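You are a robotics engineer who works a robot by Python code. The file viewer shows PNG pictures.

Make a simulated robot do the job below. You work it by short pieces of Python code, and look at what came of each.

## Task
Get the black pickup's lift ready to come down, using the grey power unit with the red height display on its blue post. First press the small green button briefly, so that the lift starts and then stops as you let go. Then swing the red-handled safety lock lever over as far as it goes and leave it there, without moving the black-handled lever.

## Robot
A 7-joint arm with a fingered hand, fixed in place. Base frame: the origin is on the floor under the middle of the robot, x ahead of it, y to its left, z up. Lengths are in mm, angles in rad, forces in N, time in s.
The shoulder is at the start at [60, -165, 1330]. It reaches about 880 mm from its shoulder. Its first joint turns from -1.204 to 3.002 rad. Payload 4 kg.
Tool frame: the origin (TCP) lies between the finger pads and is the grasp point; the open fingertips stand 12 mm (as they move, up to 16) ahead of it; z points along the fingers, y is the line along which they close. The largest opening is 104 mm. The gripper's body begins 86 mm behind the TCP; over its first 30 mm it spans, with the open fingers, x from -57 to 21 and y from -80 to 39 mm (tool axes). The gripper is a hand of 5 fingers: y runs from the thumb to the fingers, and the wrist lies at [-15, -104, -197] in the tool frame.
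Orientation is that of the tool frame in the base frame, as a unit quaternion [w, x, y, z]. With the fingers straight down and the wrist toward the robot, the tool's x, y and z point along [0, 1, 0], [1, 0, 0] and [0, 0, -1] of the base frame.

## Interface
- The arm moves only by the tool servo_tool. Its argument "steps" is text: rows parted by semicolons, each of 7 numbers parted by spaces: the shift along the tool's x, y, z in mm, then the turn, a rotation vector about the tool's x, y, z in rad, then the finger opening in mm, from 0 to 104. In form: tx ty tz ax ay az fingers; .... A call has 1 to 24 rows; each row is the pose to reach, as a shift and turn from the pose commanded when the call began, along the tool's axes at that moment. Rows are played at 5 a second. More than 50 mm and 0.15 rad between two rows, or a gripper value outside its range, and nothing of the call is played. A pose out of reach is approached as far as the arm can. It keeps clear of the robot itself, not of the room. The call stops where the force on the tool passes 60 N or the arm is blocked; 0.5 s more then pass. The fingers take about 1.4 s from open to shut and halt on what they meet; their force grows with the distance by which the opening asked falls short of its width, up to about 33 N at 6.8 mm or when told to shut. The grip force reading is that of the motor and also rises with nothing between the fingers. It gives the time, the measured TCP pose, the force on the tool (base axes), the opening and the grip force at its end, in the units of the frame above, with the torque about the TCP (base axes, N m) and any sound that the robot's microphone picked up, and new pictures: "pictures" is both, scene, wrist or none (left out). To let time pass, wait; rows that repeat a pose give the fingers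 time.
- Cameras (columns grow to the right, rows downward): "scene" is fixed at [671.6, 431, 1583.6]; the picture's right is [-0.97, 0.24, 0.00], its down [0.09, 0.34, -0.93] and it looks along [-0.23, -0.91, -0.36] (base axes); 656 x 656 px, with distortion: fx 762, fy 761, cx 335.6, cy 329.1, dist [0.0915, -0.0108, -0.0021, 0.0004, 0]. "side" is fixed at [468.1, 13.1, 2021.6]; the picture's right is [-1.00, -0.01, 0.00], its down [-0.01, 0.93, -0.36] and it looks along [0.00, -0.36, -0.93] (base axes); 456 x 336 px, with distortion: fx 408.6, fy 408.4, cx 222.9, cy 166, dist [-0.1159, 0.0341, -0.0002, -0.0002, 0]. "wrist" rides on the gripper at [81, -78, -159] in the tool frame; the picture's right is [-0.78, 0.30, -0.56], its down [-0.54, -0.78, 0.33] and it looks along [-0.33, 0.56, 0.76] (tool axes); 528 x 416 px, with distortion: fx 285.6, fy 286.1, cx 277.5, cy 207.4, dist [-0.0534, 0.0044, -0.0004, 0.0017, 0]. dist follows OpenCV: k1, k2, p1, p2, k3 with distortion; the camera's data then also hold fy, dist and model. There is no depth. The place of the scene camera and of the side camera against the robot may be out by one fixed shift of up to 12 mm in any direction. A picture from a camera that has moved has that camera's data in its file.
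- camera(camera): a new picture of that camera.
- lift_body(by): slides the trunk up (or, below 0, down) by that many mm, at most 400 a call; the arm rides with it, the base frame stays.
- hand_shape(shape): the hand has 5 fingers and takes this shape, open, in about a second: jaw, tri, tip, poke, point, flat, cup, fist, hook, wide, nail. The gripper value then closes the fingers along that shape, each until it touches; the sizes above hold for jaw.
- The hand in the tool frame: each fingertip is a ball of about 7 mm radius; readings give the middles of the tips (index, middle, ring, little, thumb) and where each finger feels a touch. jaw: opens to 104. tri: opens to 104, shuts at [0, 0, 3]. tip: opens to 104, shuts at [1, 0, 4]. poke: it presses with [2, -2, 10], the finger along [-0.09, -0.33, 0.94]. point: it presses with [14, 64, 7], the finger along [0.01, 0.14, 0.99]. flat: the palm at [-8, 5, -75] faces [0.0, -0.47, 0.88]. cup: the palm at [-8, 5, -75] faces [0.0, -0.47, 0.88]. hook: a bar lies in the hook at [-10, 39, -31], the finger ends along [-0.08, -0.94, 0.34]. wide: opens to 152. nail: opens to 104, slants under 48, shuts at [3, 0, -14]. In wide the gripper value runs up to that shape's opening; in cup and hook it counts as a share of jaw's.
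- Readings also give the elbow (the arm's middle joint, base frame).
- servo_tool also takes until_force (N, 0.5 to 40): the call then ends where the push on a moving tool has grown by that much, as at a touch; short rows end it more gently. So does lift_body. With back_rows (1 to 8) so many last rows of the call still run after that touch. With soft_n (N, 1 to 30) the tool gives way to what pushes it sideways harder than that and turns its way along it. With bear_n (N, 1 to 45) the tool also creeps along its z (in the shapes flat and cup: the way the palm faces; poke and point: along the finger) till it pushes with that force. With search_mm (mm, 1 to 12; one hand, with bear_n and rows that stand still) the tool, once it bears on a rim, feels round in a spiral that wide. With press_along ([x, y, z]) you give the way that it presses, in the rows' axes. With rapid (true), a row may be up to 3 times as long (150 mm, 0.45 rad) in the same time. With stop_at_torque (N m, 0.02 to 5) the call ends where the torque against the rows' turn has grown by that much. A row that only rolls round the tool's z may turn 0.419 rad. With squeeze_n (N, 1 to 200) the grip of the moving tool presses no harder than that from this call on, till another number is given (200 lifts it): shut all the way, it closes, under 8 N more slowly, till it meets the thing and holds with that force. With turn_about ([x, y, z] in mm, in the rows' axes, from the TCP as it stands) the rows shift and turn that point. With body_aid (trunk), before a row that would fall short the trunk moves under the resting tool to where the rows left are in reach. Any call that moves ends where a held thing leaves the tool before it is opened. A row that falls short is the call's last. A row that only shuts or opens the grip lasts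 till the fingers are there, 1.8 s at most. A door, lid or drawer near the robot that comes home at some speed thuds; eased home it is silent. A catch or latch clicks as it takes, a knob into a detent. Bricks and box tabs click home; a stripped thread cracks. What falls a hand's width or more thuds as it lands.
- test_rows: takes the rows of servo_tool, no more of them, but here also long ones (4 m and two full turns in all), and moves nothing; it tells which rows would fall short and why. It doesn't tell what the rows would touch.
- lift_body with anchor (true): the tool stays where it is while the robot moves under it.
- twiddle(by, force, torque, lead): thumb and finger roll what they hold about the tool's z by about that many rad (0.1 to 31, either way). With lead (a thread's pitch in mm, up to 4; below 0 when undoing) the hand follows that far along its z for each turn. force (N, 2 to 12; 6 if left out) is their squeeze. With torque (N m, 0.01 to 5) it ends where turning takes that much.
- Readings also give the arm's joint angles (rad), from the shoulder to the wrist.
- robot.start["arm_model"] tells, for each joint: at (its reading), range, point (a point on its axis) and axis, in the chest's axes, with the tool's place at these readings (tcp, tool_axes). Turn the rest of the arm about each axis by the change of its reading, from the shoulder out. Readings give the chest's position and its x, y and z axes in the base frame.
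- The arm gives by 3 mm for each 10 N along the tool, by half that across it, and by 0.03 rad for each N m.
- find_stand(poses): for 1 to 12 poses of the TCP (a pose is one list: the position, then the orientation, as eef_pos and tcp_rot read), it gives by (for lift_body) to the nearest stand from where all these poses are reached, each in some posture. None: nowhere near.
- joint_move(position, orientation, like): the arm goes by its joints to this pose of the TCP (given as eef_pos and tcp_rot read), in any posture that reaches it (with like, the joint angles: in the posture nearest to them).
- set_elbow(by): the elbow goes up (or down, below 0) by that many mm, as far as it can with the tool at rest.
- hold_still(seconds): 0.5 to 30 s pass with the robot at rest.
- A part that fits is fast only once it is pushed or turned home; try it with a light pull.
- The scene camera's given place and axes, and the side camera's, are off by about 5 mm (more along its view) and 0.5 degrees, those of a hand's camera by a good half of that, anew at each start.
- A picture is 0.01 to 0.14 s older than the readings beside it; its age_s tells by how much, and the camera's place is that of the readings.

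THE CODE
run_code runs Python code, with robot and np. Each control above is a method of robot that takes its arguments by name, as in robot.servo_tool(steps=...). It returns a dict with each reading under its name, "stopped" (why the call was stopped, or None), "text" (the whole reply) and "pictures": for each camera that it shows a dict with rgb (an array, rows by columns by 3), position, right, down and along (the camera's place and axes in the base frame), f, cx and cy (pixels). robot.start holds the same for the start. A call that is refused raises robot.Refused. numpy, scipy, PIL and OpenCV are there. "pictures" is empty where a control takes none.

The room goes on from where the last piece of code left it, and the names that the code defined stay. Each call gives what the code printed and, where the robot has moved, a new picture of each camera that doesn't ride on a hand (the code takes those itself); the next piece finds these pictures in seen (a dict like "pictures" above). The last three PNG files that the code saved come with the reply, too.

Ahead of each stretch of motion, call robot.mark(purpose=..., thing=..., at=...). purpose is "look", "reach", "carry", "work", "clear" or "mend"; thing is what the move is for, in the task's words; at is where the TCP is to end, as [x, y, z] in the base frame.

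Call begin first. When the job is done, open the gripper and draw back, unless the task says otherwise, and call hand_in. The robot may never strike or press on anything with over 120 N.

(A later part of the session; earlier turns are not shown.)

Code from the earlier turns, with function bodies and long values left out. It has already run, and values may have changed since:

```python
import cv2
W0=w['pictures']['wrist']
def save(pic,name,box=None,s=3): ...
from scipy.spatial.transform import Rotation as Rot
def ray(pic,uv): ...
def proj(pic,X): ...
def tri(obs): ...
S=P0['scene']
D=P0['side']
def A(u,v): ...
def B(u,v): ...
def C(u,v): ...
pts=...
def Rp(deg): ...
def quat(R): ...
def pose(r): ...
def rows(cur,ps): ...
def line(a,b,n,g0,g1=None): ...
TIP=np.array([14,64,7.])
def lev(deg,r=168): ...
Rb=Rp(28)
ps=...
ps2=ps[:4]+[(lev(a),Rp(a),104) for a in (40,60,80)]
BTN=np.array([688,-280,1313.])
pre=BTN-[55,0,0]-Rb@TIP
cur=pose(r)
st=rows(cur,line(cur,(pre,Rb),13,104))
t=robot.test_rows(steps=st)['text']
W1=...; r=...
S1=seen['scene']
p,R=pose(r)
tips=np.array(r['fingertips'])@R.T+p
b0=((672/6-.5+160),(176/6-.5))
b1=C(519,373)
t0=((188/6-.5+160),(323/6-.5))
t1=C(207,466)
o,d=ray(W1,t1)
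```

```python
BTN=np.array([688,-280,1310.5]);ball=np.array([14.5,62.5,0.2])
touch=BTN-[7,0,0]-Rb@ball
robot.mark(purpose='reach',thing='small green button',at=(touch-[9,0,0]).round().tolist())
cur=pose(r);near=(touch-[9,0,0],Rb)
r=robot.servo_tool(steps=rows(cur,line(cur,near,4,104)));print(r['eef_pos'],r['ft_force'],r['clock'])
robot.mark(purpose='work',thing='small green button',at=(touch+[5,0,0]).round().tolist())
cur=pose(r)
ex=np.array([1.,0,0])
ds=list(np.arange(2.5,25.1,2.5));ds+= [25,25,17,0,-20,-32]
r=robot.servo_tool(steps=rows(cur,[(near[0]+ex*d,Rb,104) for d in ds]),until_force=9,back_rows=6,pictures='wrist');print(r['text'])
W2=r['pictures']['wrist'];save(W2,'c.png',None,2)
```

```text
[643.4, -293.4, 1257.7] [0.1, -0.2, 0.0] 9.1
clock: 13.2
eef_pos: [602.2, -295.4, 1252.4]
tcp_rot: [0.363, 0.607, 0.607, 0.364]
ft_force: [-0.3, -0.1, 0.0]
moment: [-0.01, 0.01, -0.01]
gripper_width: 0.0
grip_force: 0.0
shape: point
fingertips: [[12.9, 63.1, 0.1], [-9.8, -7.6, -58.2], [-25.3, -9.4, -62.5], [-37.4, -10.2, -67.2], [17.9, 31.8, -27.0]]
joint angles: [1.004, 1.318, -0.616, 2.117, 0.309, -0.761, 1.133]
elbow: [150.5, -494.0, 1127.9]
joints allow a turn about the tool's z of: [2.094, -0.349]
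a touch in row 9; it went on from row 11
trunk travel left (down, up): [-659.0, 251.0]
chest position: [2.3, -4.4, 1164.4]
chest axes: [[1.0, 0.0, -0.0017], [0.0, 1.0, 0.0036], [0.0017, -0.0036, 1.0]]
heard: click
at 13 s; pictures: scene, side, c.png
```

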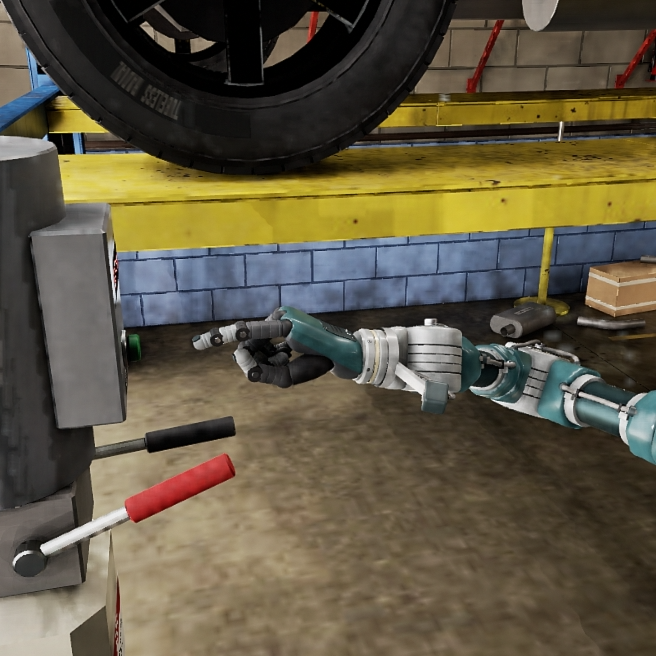

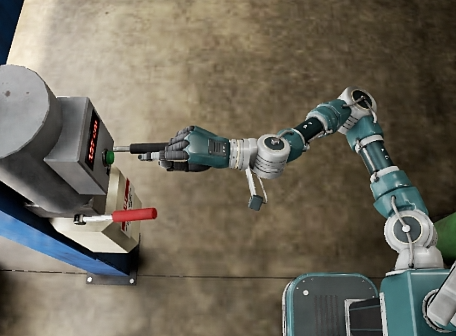

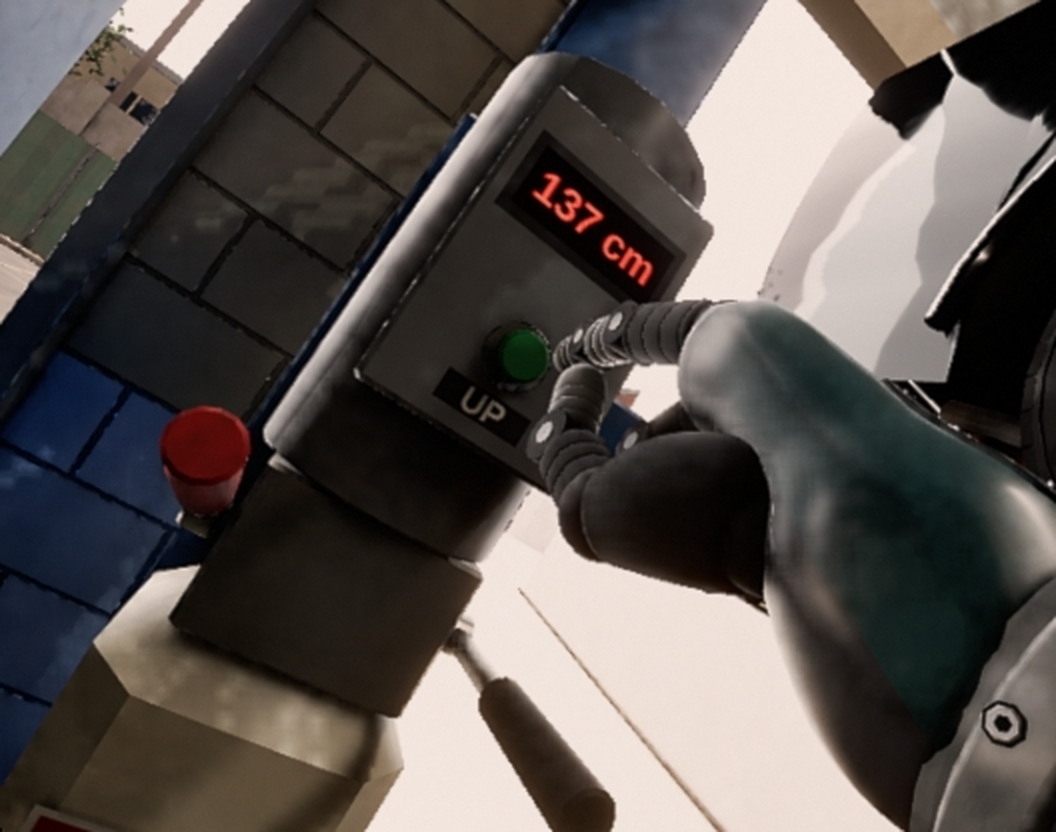

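```python
S2=seen['scene']
save(S2,'a.png',(0,430,250,600),5)
def onplane(pic,uv,ax,v):
    o,d=ray(pic,uv);return o+d*(v-o[ax])/d[ax]
corr=np.array([-2,0,4.5])
for k,y in (('redtip',-194),('redbase',-194),('pivot',-186)):
    print(k,onplane(S,pts[k][0],1,y)+corr)
print(onplane(W2,C(205,444),0,616),onplane(W1,C(207,462),0,616))
print(onplane(W2,C(195,522),0,794),onplane(W1,C(197,533),0,794))
print(onplane(W2,C(460,632),0,794))
```

```text
redtip [ 616.04046158 -194.         1217.96791762]
redbase [ 708.10248002 -194.         1184.19467453]
pivot [ 795.97380762 -186.         1150.71823939]
[ 616.         -192.95110949 1218.60874639] [ 616.        -191.1986496 1219.62757  ]
[ 794.         -191.70785523 1139.81032504] [ 794.         -191.78000747 1140.54074945]
[ 794.         -368.93375669 1151.62175823]
at 13 s; pictures: a.png
```

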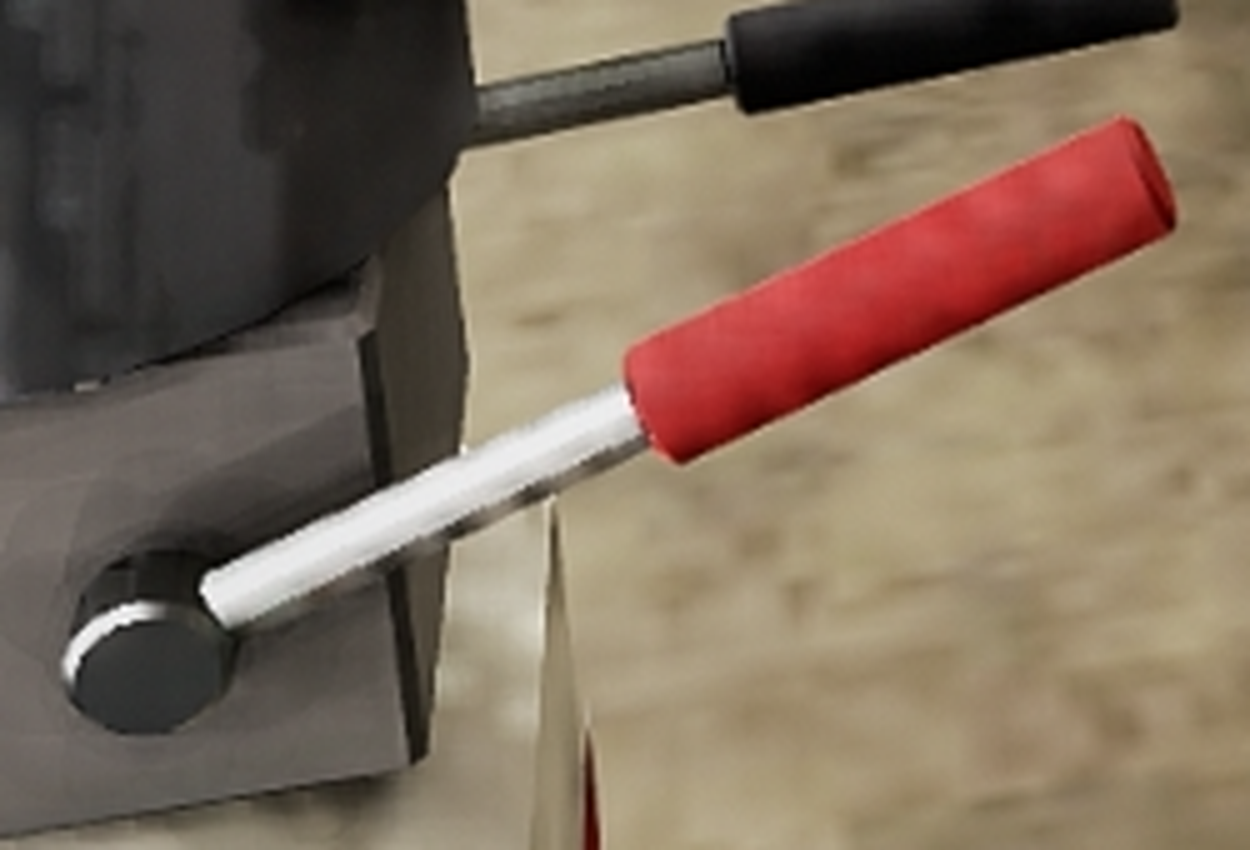

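```python
PIV=np.array([796,-192,1151.])
def lev(deg,r=164):
    a=np.radians(deg);return PIV+r*np.array([-np.cos(a),0,np.sin(a)])
A0=20.3
G=lev(A0);Rg=Rp(A0)
robot.mark(purpose='reach',thing='red-handled safety lock lever',at=G.round().tolist())
r=robot.hand_shape(shape='tri');print(r['text'])
cur=pose(r)
def bez(ctrl,Ra,Rb_,n,g0,g1):
    rv=Rot.from_matrix(Ra.T@Rb_).as_rotvec();out=[]
    for i in range(1,n+1):
        t=i/n;s=t*t*(3-2*t);c=[np.array(x,float) for x in ctrl]
        while len(c)>1:c=[a+(b-a)*s for a,b in zip(c,c[1:])]
        out.append((c[0],Ra@Rot.from_rotvec(rv*min(1,s*1.3)).as_matrix(),g0+(g1-g0)*s**3))
    return out
path=bez([cur[0],[580,-255,1232],lev(A0,232)+[0,6,0],G],cur[1],Rg,10,104,70)
for p,R,g in path:print(p.round(),round(g))
st=rows(cur,path);t=robot.test_rows(steps=st)['text'];print(t)
if t.startswith('every'):
    r=robot.servo_tool(steps=st,pictures='wrist');print(r['text'])
    W3=r['pictures']['wrist'];save(W3,'c.png',None,2)
```

```text
clock: 14.1
eef_pos: [602.0, -295.7, 1252.9]
tcp_rot: [0.362, 0.606, 0.607, 0.364]
ft_force: [0.1, 0.2, 0.1]
moment: [-0.01, 0.02, 0.0]
gripper_width: 98.4
grip_force: 0.0
shape: tri
fingertips: [[8.7, 59.6, 3.6], [-9.5, 56.1, 4.4], [-24.6, -8.2, -57.0], [-35.8, -9.2, -62.2], [0.5, -56.1, 3.2]]
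joint angles: [1.005, 1.319, -0.616, 2.117, 0.312, -0.761, 1.131]
elbow: [148.5, -490.1, 1130.0]
trunk travel left (down, up): [-659.0, 251.0]
chest position: [2.3, -4.4, 1164.4]
chest axes: [[1.0, 0.0, -0.0017], [0.0, 1.0, 0.0036], [0.0017, -0.0036, 1.0]]
[ 600. -292. 1251.] 104
[ 596. -282. 1247.] 104
[ 591. -266. 1242.] 104
[ 588. -247. 1237.] 103
[ 590. -226. 1231.] 100
[ 597. -209. 1226.] 95
[ 610. -198. 1220.] 88
[ 624. -192. 1215.] 80
[ 637. -192. 1210.] 73
[ 642. -192. 1208.] 70
every row is in reach
fingertips at the last pose, as now bent (base frame): [[666.0, -183.0, 1264.0], [666.0, -201.0, 1261.0], [587.0, -217.0, 1221.0], [581.0, -228.0, 1222.0], [626.0, -192.0, 1156.0]]
clock: 16.6
eef_pos: [643.8, -192.8, 1209.2]
tcp_rot: [0.406, 0.582, 0.578, 0.402]
ft_force: [-0.8, 0.4, 0.9]
moment: [-0.03, 0.0, 0.02]
gripper_width: 67.2
grip_force: 0.0
shape: tri
fingertips: [[9.1, 38.8, 3.9], [-9.3, 38.5, 4.6], [-25.2, -6.9, -55.8], [-37.1, -7.9, -62.0], [-0.1, -39.6, 3.8]]
joint angles: [0.923, 0.934, -0.712, 2.107, -0.22, -0.915, 1.227]
elbow: [240.3, -430.1, 1050.6]
joints allow a turn about the tool's z of: [2.618, -1.047]
trunk travel left (down, up): [-659.0, 251.0]
chest position: [2.7, -2.9, 1164.1]
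chest axes: [[1.0, 0.0, -0.0023], [0.0, 1.0, 0.003], [0.0023, -0.003, 1.0]]
at 17 s; pictures: scene, side, c.png
```

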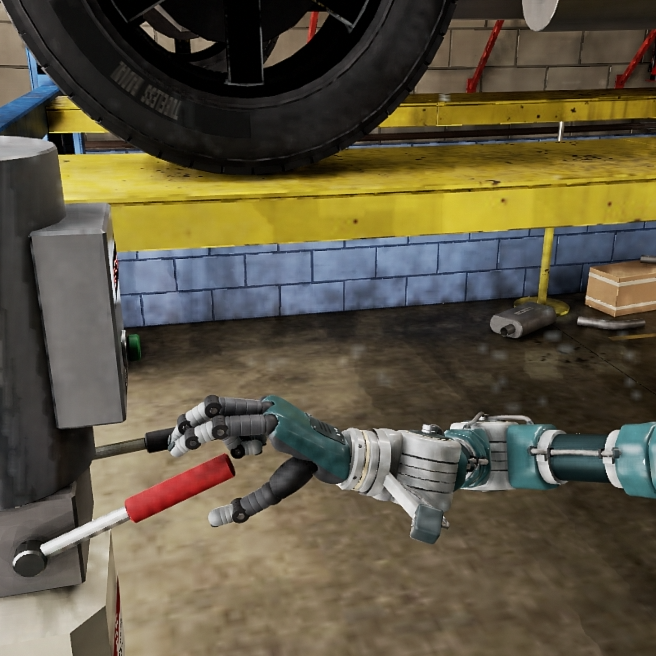

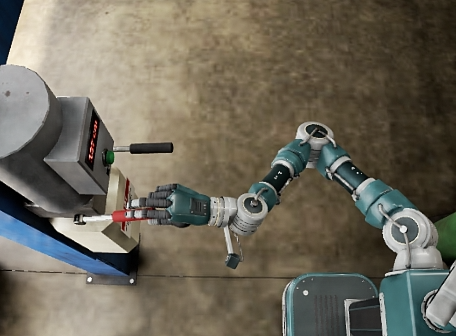

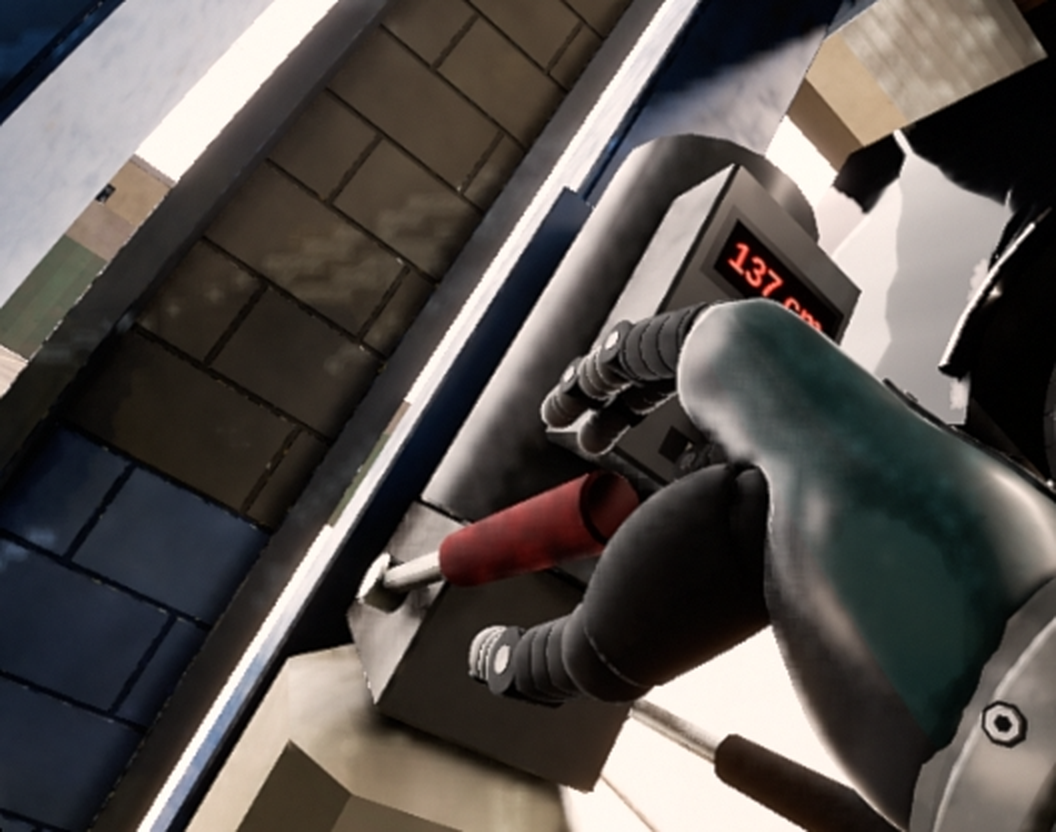

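```python
save(W3,'c.png',(170,170,350,360),5)
D3=seen['side'];save(D3,'b.png',(70,170,210,250),8)
p,R=pose(r);tips=np.array(r['fingertips'])@R.T+p
print((proj(W3,tips[[0,1,4]])+.5-[170,170])*5)
print((proj(D3,tips[[0,1,4]])+.5-[70,170])*8)
for y in (-190,-194,-198):
    L=np.array([[616,y,1218],[708,y,1184.]])
    print(y,((proj(W3,L)+.5-[170,170])*5).round().tolist(),((proj(D3,L)+.5-[70,170])*8).round().tolist())
```

```text
[[545.70764589 204.17308642]
 [635.34282771 270.82954609]
 [415.46018    746.9860558 ]]
[[451.7054008  370.868975  ]
 [457.36850288 299.15000067]
 [616.92344297 408.49911247]]
-190 [[645.0, 409.0], [290.0, 531.0]] [[653.0, 376.0], [329.0, 402.0]]
-194 [[670.0, 426.0], [309.0, 541.0]] [[654.0, 361.0], [331.0, 387.0]]
-198 [[695.0, 442.0], [329.0, 552.0]] [[655.0, 345.0], [332.0, 372.0]]
at 17 s; pictures: c.png, b.png
```

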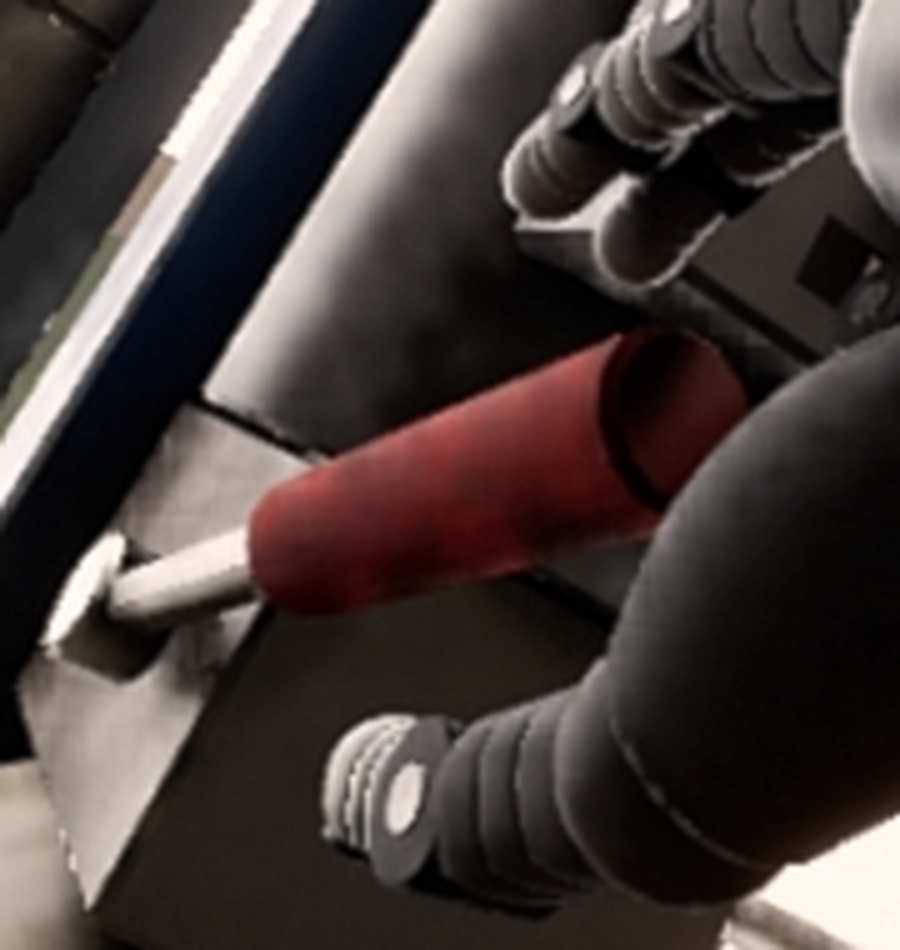

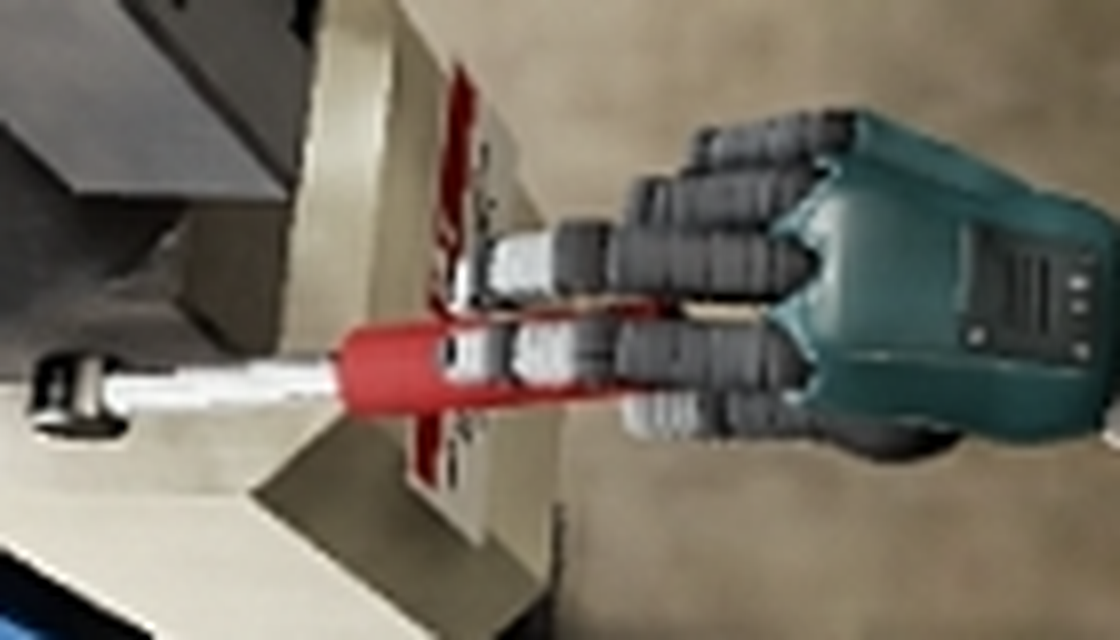

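```python
PIV=np.array([796,-195,1151.])
cur=pose(r)
G=lev(A0)
robot.mark(purpose='reach',thing='red-handled safety lock lever',at=G.round().tolist())
r=robot.servo_tool(steps=rows(cur,[(G,Rg,45),(G,Rg,25),(G,Rg,0)]),squeeze_n=25,pictures='wrist');print(r['text'])
W4=r['pictures']['wrist'];save(W4,'c.png',(170,170,350,360),5)
cur=pose(r)
arc=[(lev(a),Rp(a),0) for a in np.arange(A0-2.5,-40,-2.5)]
print(len(arc),robot.test_rows(steps=rows(cur,arc[:24]))['text'])
```

```text
clock: 18.5
eef_pos: [641.7, -194.4, 1209.4]
tcp_rot: [0.404, 0.579, 0.581, 0.404]
ft_force: [1.7, -0.1, 0.6]
mean force: [0.19, -0.16, 0.71]
moment: [-0.01, 0.0, 0.01]
gripper_width: 21.5
grip_force: 25.3
shape: tri
fingertips: [[8.2, 14.6, 4.5], [-8.5, 18.2, 2.6], [-25.2, -6.9, -55.8], [-36.0, -7.6, -61.8], [-0.5, -17.7, 3.5]]
touch: [[7.6, 9.8, 3.9], -, -, -, [-0.9, -10.4, 3.3]]
joint angles: [0.911, 0.949, -0.705, 2.11, -0.216, -0.897, 1.237]
elbow: [231.8, -432.3, 1048.9]
joints allow a turn about the tool's z of: [2.618, -1.047]
trunk travel left (down, up): [-659.0, 251.0]
chest position: [2.6, -2.8, 1164.1]
chest axes: [[1.0, 0.0001, -0.0021], [0.0, 1.0, 0.0029], [0.0021, -0.0029, 1.0]]
24 every row is in reach
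fingertips at the last pose, as now bent (base frame): [[663.0, -186.0, 1059.0], [661.0, -204.0, 1061.0], [631.0, -220.0, 1004.0], [627.0, -231.0, 999.0], [683.0, -195.0, 1034.0]]
at 19 s; pictures: scene, side, c.png
```

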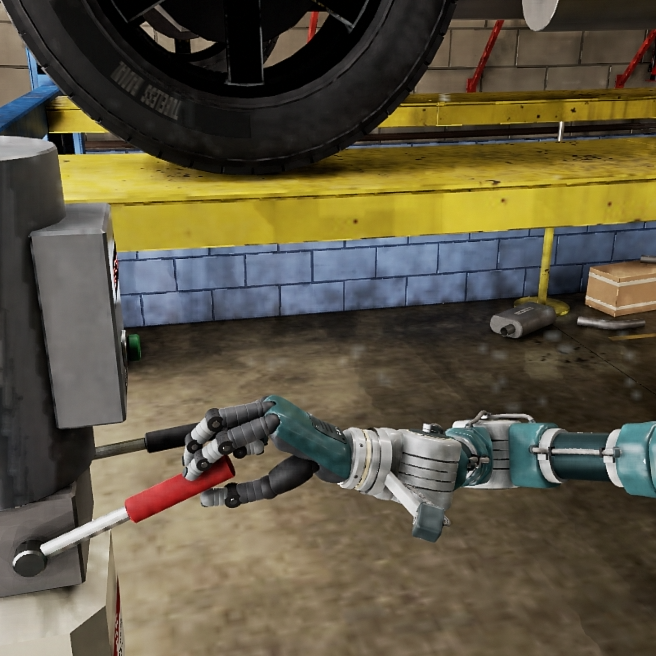

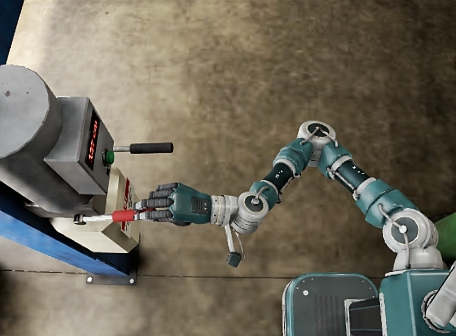

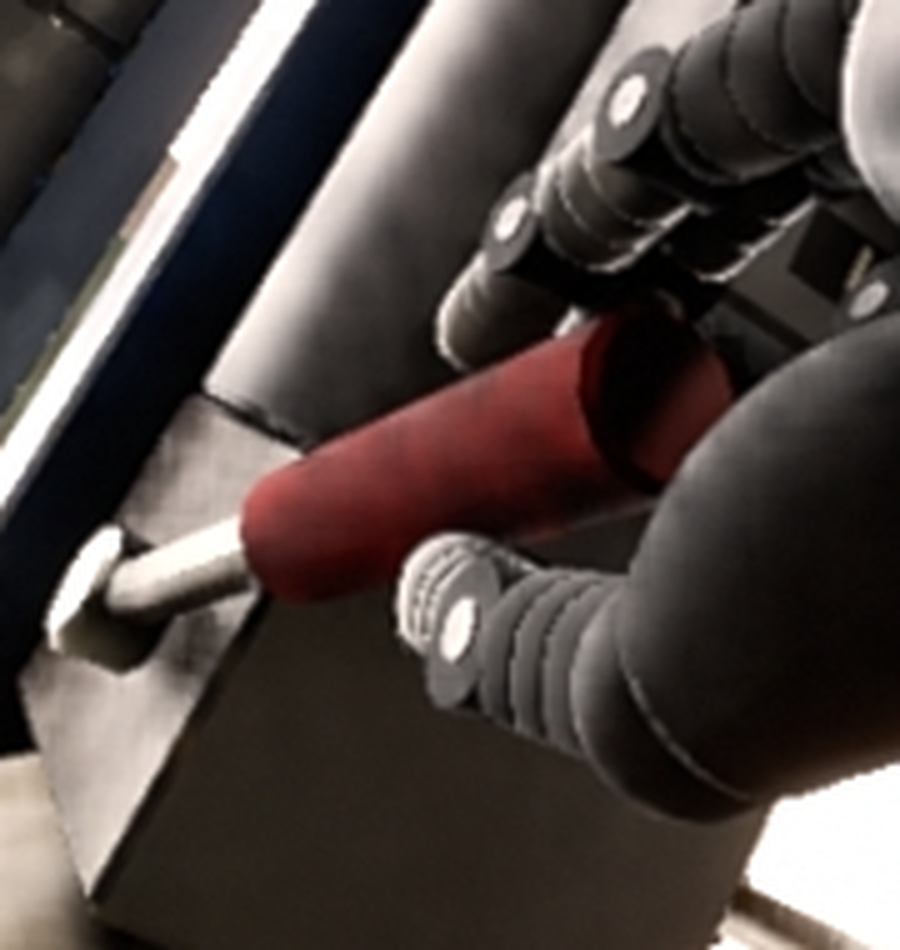

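```python
f0=lambda u,v:(u/6-.5+160,v/6-.5);f1=lambda u,v:(u/5-.5+50,v/5-.5+190)
print('tank front-left top',tri([(W0,f0(252,493)),(W1,f1(77,815)),(W3,C(350,797))]))
print('tank left top',tri([(W0,f0(226,403)),(W1,C(93,655)),(W3,C(290,741))]))
print('tank front-right top',tri([(W0,f0(515,692)),(W1,f1(650,1030))]))
print('valve FL bottom',tri([(W0,f0(300,405)),(W1,f1(176,627)),(W3,C(376,703))]))
```

```text
tank front-left top (array([ 739.31925891, -212.13141542, 1068.27598833]), [3.4, 1.2, 2.2])
tank left top (array([ 771.77255771, -182.54422918, 1067.44417868]), [4.1, 2.1, 2.6])
tank front-right top (array([ 738.50365598, -340.66343287, 1071.16577411]), [3.1, 3.1])
valve FL bottom (array([ 761.28331904, -208.9244974 , 1100.82816129]), [2.8, 1.9, 1.3])
at 19 s; pictures: none, as the robot has not moved
```

```python
robot.mark(purpose='work',thing='red-handled safety lock lever',at=lev(-30).round().tolist())
r=robot.servo_tool(steps=rows(cur,arc[:24]),until_force=14,pictures='wrist');print(r['text'],r['stopped'])
def ang(r):
    p=np.array(r['eef_pos'])-PIV;return np.degrees(np.arctan2(p[2],-p[0])),np.hypot(p[0],p[2])
print(ang(r))
W5=r['pictures']['wrist'];save(W5,'c.png',None,2)
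```

```text
clock: 26.1
eef_pos: [662.6, -191.4, 1055.5]
tcp_rot: [0.635, 0.308, 0.311, 0.636]
ft_force: [-5.9, 3.0, 3.7]
moment: [-0.08, -0.07, 0.0]
gripper_width: 17.9
grip_force: 25.3
shape: tri
fingertips: [[8.2, 16.0, 4.2], [-9.8, 18.6, 2.3], [-24.9, -4.0, -66.4], [-37.0, -5.1, -71.0], [-0.7, -12.2, 0.6]]
touch: [[4.4, 15.5, 4.0], [-9.5, 15.5, 3.1], -, -, [-0.9, -7.0, 2.2]]
joint angles: [0.703, 0.442, -0.834, 0.993, -2.262, -1.539, 2.808]
elbow: [272.2, -295.0, 932.9]
joints allow a turn about the tool's z of: [0.349, -2.793]
trunk travel left (down, up): [-660.0, 250.0]
chest position: [1.7, -1.6, 1164.5]
chest axes: [[1.0, 0.0004, -0.001], [-0.0004, 1.0, 0.0016], [0.001, -0.0016, 1.0]]
stopped in row 24: the force on the tool changed by as much as was asked; the commanded pose now lies on the row's line, as far along as the tool got stopped in row 24: the force on the tool changed by as much as was asked; the commanded pose now lies on the row's line, as far along as the tool got
(np.float64(-35.59857457997663), np.float64(164.06038522446542))
at 26 s; pictures: scene, side, c.png
```

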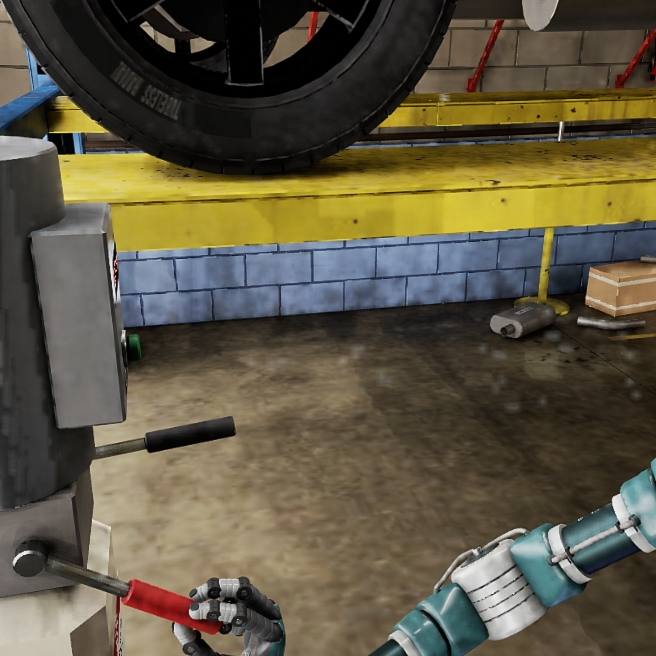

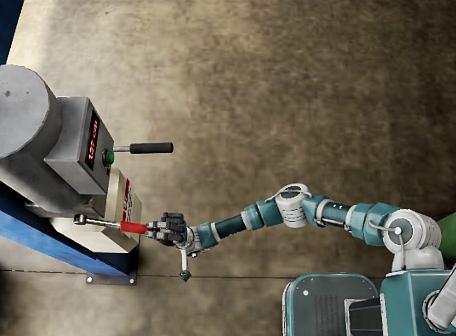

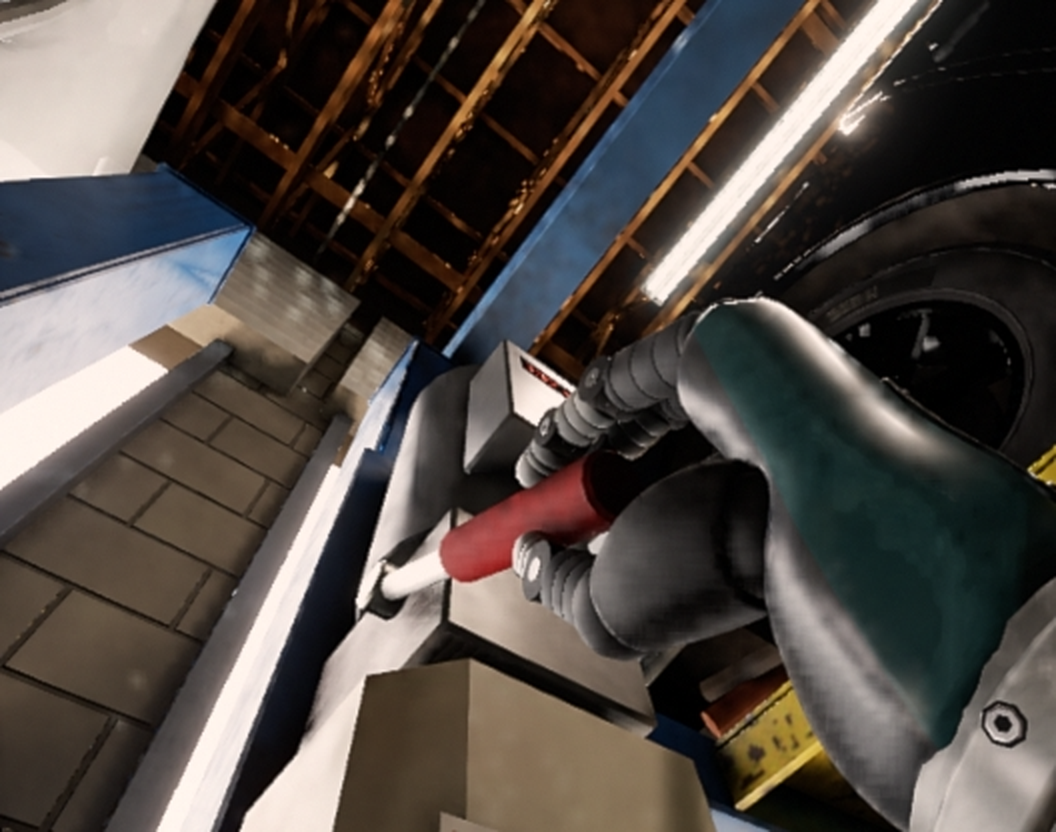

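```python
S5=seen['scene'];save(S5,'a.png',(0,520,250,656),5)
def lever_angle(pic):
    im=pic['rgb'].astype(int)
    m=(im[...,0]>110)&(im[...,0]>2*im[...,1])&(im[...,0]>1.8*im[...,2]);m[:440]=0;m[:,260:]=0
    n,lab,stt,_=cv2.connectedComponentsWithStats(m.astype(np.uint8));k=1+np.argmax(stt[1:,4])
    v,u=np.nonzero(lab==k)
    X=np.array([onplane(pic,(a,b),1,-194)+corr for a,b in zip(u,v)])-PIV
    rr=np.hypot(X[:,0],X[:,2]);aa=np.degrees(np.arctan2(X[:,2],-X[:,0]))
    s=(rr>105)&(rr<135)
    return round(aa[s].mean(),2),s.sum(),rr.min().round(),rr.max().round()
print(lever_angle(S),lever_angle(S5))
```

```text
(np.float64(20.65), np.int64(783), np.float64(91.0), np.float64(195.0)) (np.float64(-34.42), np.int64(795), np.float64(93.0), np.float64(199.0))
at 26 s; pictures: a.png
```

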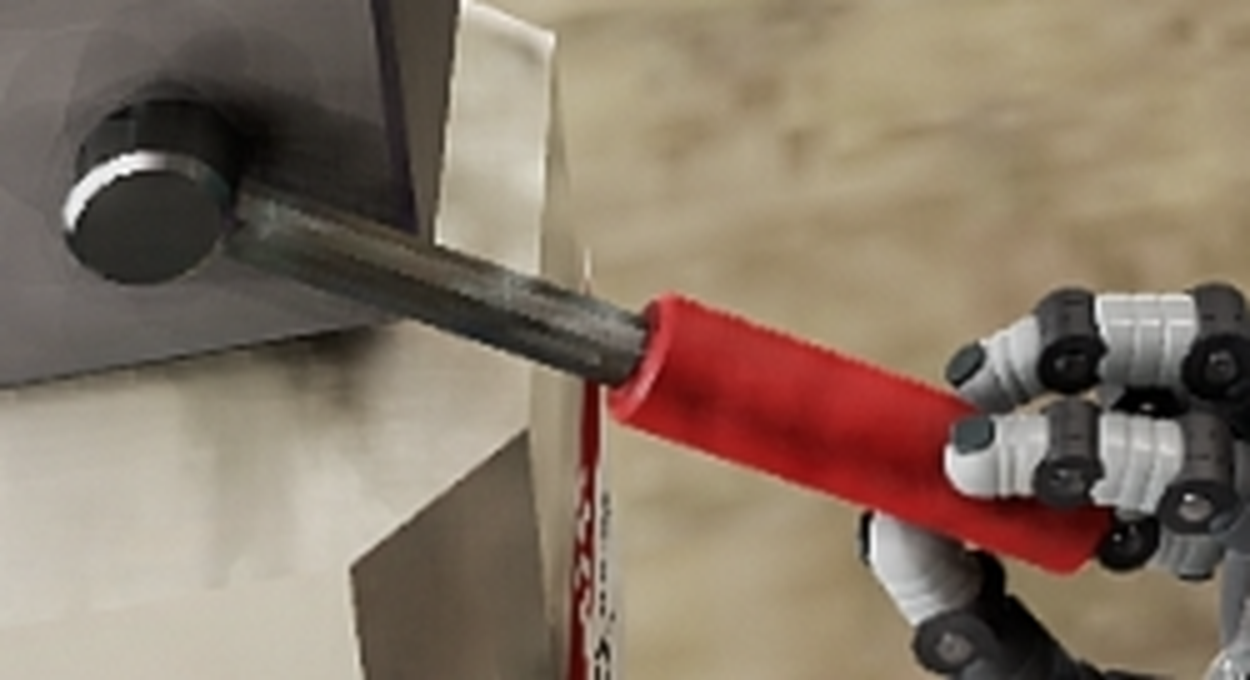

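```python
cur=pose(r);a0=ang(r)[0]
def arcfrom(cur,d):
    Q=Rot.from_rotvec([0,-np.radians(d),0]).as_matrix()
    return PIV+Q@(cur[0]-PIV),Q@cur[1]
ps=[(*arcfrom(cur,d),0) for d in (0.7,1.4,2.1,2.8,3.5,4.2)]
print(ps[-1][0])
robot.mark(purpose='work',thing='red-handled safety lock lever',at=ps[2][0].round().tolist())
r=robot.servo_tool(steps=rows(cur,ps),until_force=12,pictures='scene');print(r['text'])
print(ang(r),lever_angle(r['pictures']['scene']))
```

```text
[ 669.95249656 -191.4        1045.98649193]
clock: 28.1
eef_pos: [664.9, -193.2, 1053.4]
tcp_rot: [0.644, 0.288, 0.291, 0.646]
ft_force: [-6.7, 1.0, 6.8]
moment: [0.03, -0.08, -0.02]
gripper_width: 17.7
grip_force: 25.0
shape: tri
fingertips: [[10.8, 18.1, 5.4], [-9.8, 21.2, 4.3], [-24.9, -4.0, -66.4], [-37.0, -5.1, -71.0], [0.1, -9.4, 1.0]]
touch: [[7.0, 13.8, 3.7], [-8.1, 17.3, 4.1], -, -, [0.1, -4.3, 1.2]]
joint angles: [0.75, 0.391, -0.845, 0.859, -2.286, -1.639, 2.868]
elbow: [286.8, -281.9, 940.7]
joints allow a turn about the tool's z of: [0.175, -2.793]
trunk travel left (down, up): [-660.0, 250.0]
chest position: [1.2, -1.8, 1164.6]
chest axes: [[1.0, 0.0001, -0.0006], [-0.0001, 1.0, 0.0017], [0.0006, -0.0017, 1.0]]
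stopped in row 6: the force on the tool changed by as much as was asked; the commanded pose now lies on the row's line, as far along as the tool got
(np.float64(-36.66657280112772), np.float64(163.44102912059748)) (np.float64(-34.41), np.int64(798), np.float64(93.0), np.float64(199.0))
at 28 s; pictures: scene, side
```

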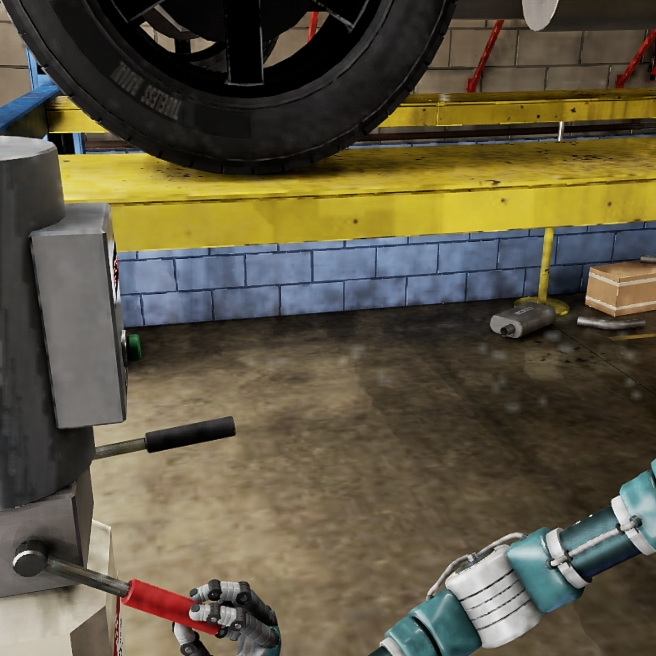

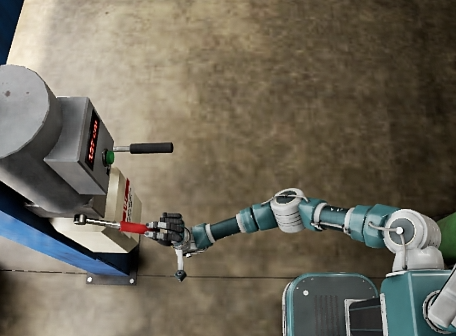

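```python
cur=pose(r)
end=np.array([500,-205,1030.]);Re=Rp(-10)
robot.mark(purpose='clear',thing='red-handled safety lock lever',at=end.tolist())
p1=lev(-35.5,164)
path=[(cur[0],cur[1],50),(p1,cur[1],70)]
back=bez([p1,lev(-35,235),[570,-198,1010],end],cur[1],Re,9,70,104)
rv=Rot.from_matrix(cur[1].T@Re).as_rotvec()
for i,(p,R,g) in enumerate(back):
    t=(i+1)/9;s=t*t*(3-2*t)
    path.append((p,cur[1]@Rot.from_rotvec(rv*s**1.5).as_matrix(),70+34*s))
for p,R,g in path:print(p.round(),(p+R@[0,-g/2-7,4]).round(),round(g))
st=rows(cur,path);t=robot.test_rows(steps=st)['text'];print(t)
if t.startswith('every'):
    r=robot.servo_tool(steps=st,pictures='both');print(r['text'])
    print(lever_angle(r['pictures']['scene']))
    save(r['pictures']['wrist'],'c.png',None,2)
```

```text
[ 665. -193. 1053.] [ 689. -193. 1032.] 50
[ 662. -195. 1056.] [ 693. -195. 1027.] 70
[ 657. -195. 1052.] [ 688. -195. 1023.] 71
[ 641. -195. 1042.] [ 673. -195. 1011.] 74
[ 621. -196. 1032.] [ 652. -196.  997.] 79
[ 597. -197. 1023.] [ 628. -197.  984.] 84
[ 573. -198. 1019.] [ 601. -198.  975.] 90
[ 548. -200. 1020.] [ 572. -200.  971.] 95
[ 525. -203. 1024.] [ 544. -203.  970.] 100
[ 507. -204. 1028.] [ 523. -204.  972.] 103
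[ 500. -205. 1030.] [ 514. -205.  973.] 104
every row is in reach
fingertips at the last pose, as now bent (base frame): [[503.0, -195.0, 1047.0], [501.0, -216.0, 1050.0], [436.0, -231.0, 1014.0], [431.0, -243.0, 1012.0], [503.0, -206.0, 1019.0]]
clock: 33.0
eef_pos: [499.6, -204.9, 1031.3]
tcp_rot: [0.54, 0.459, 0.455, 0.539]
ft_force: [0.5, -0.2, 0.3]
moment: [0.0, 0.0, -0.01]
gripper_width: 98.2
grip_force: 0.1
shape: tri
fingertips: [[9.0, 59.4, 1.9], [-8.5, 58.6, 4.0], [-25.0, -6.2, -56.3], [-35.9, -8.4, -61.9], [-0.1, -59.8, 0.9]]
joint angles: [0.099, 0.955, -0.733, 2.046, -1.829, -1.21, 2.267]
elbow: [95.5, -434.4, 960.0]
joints allow a turn about the tool's z of: [2.618, -1.745]
trunk travel left (down, up): [-660.0, 250.0]
chest position: [0.6, -3.0, 1165.1]
chest axes: [[1.0, 0.0001, -0.0013], [-0.0001, 1.0, 0.003], [0.0013, -0.003, 1.0]]
(np.float64(-34.38), np.int64(786), np.float64(93.0), np.float64(199.0))
at 33 s; pictures: scene, side, c.png
```

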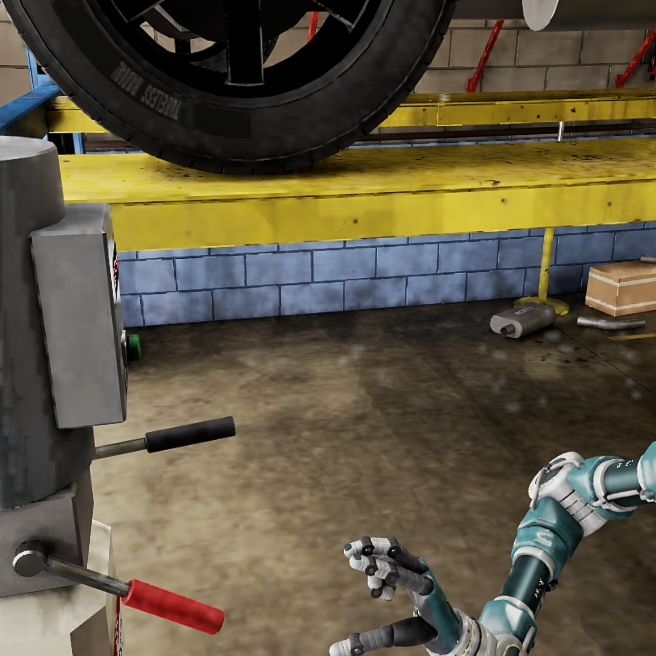

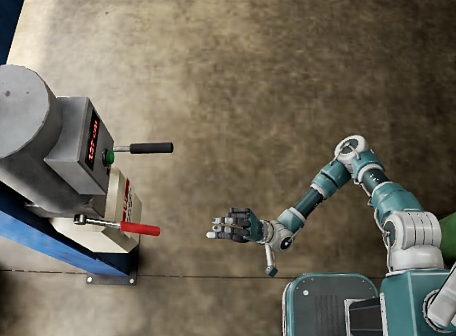

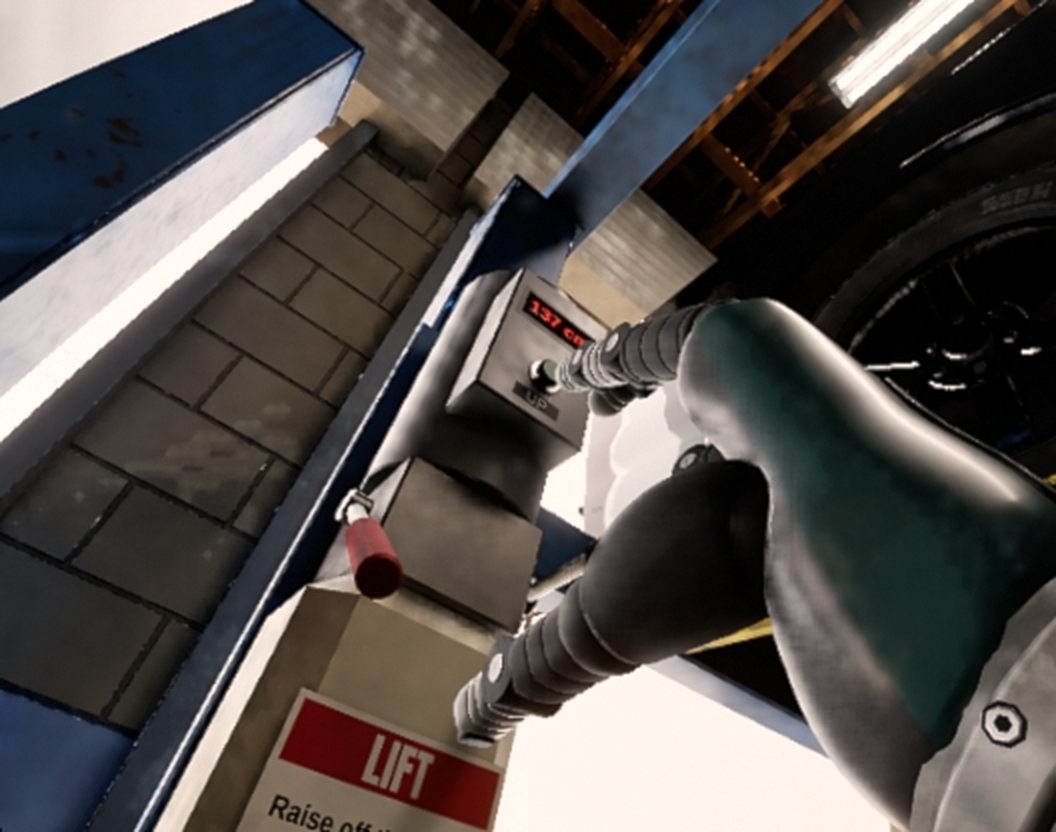

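Request:
hand_in()

```text
Handed in.
```

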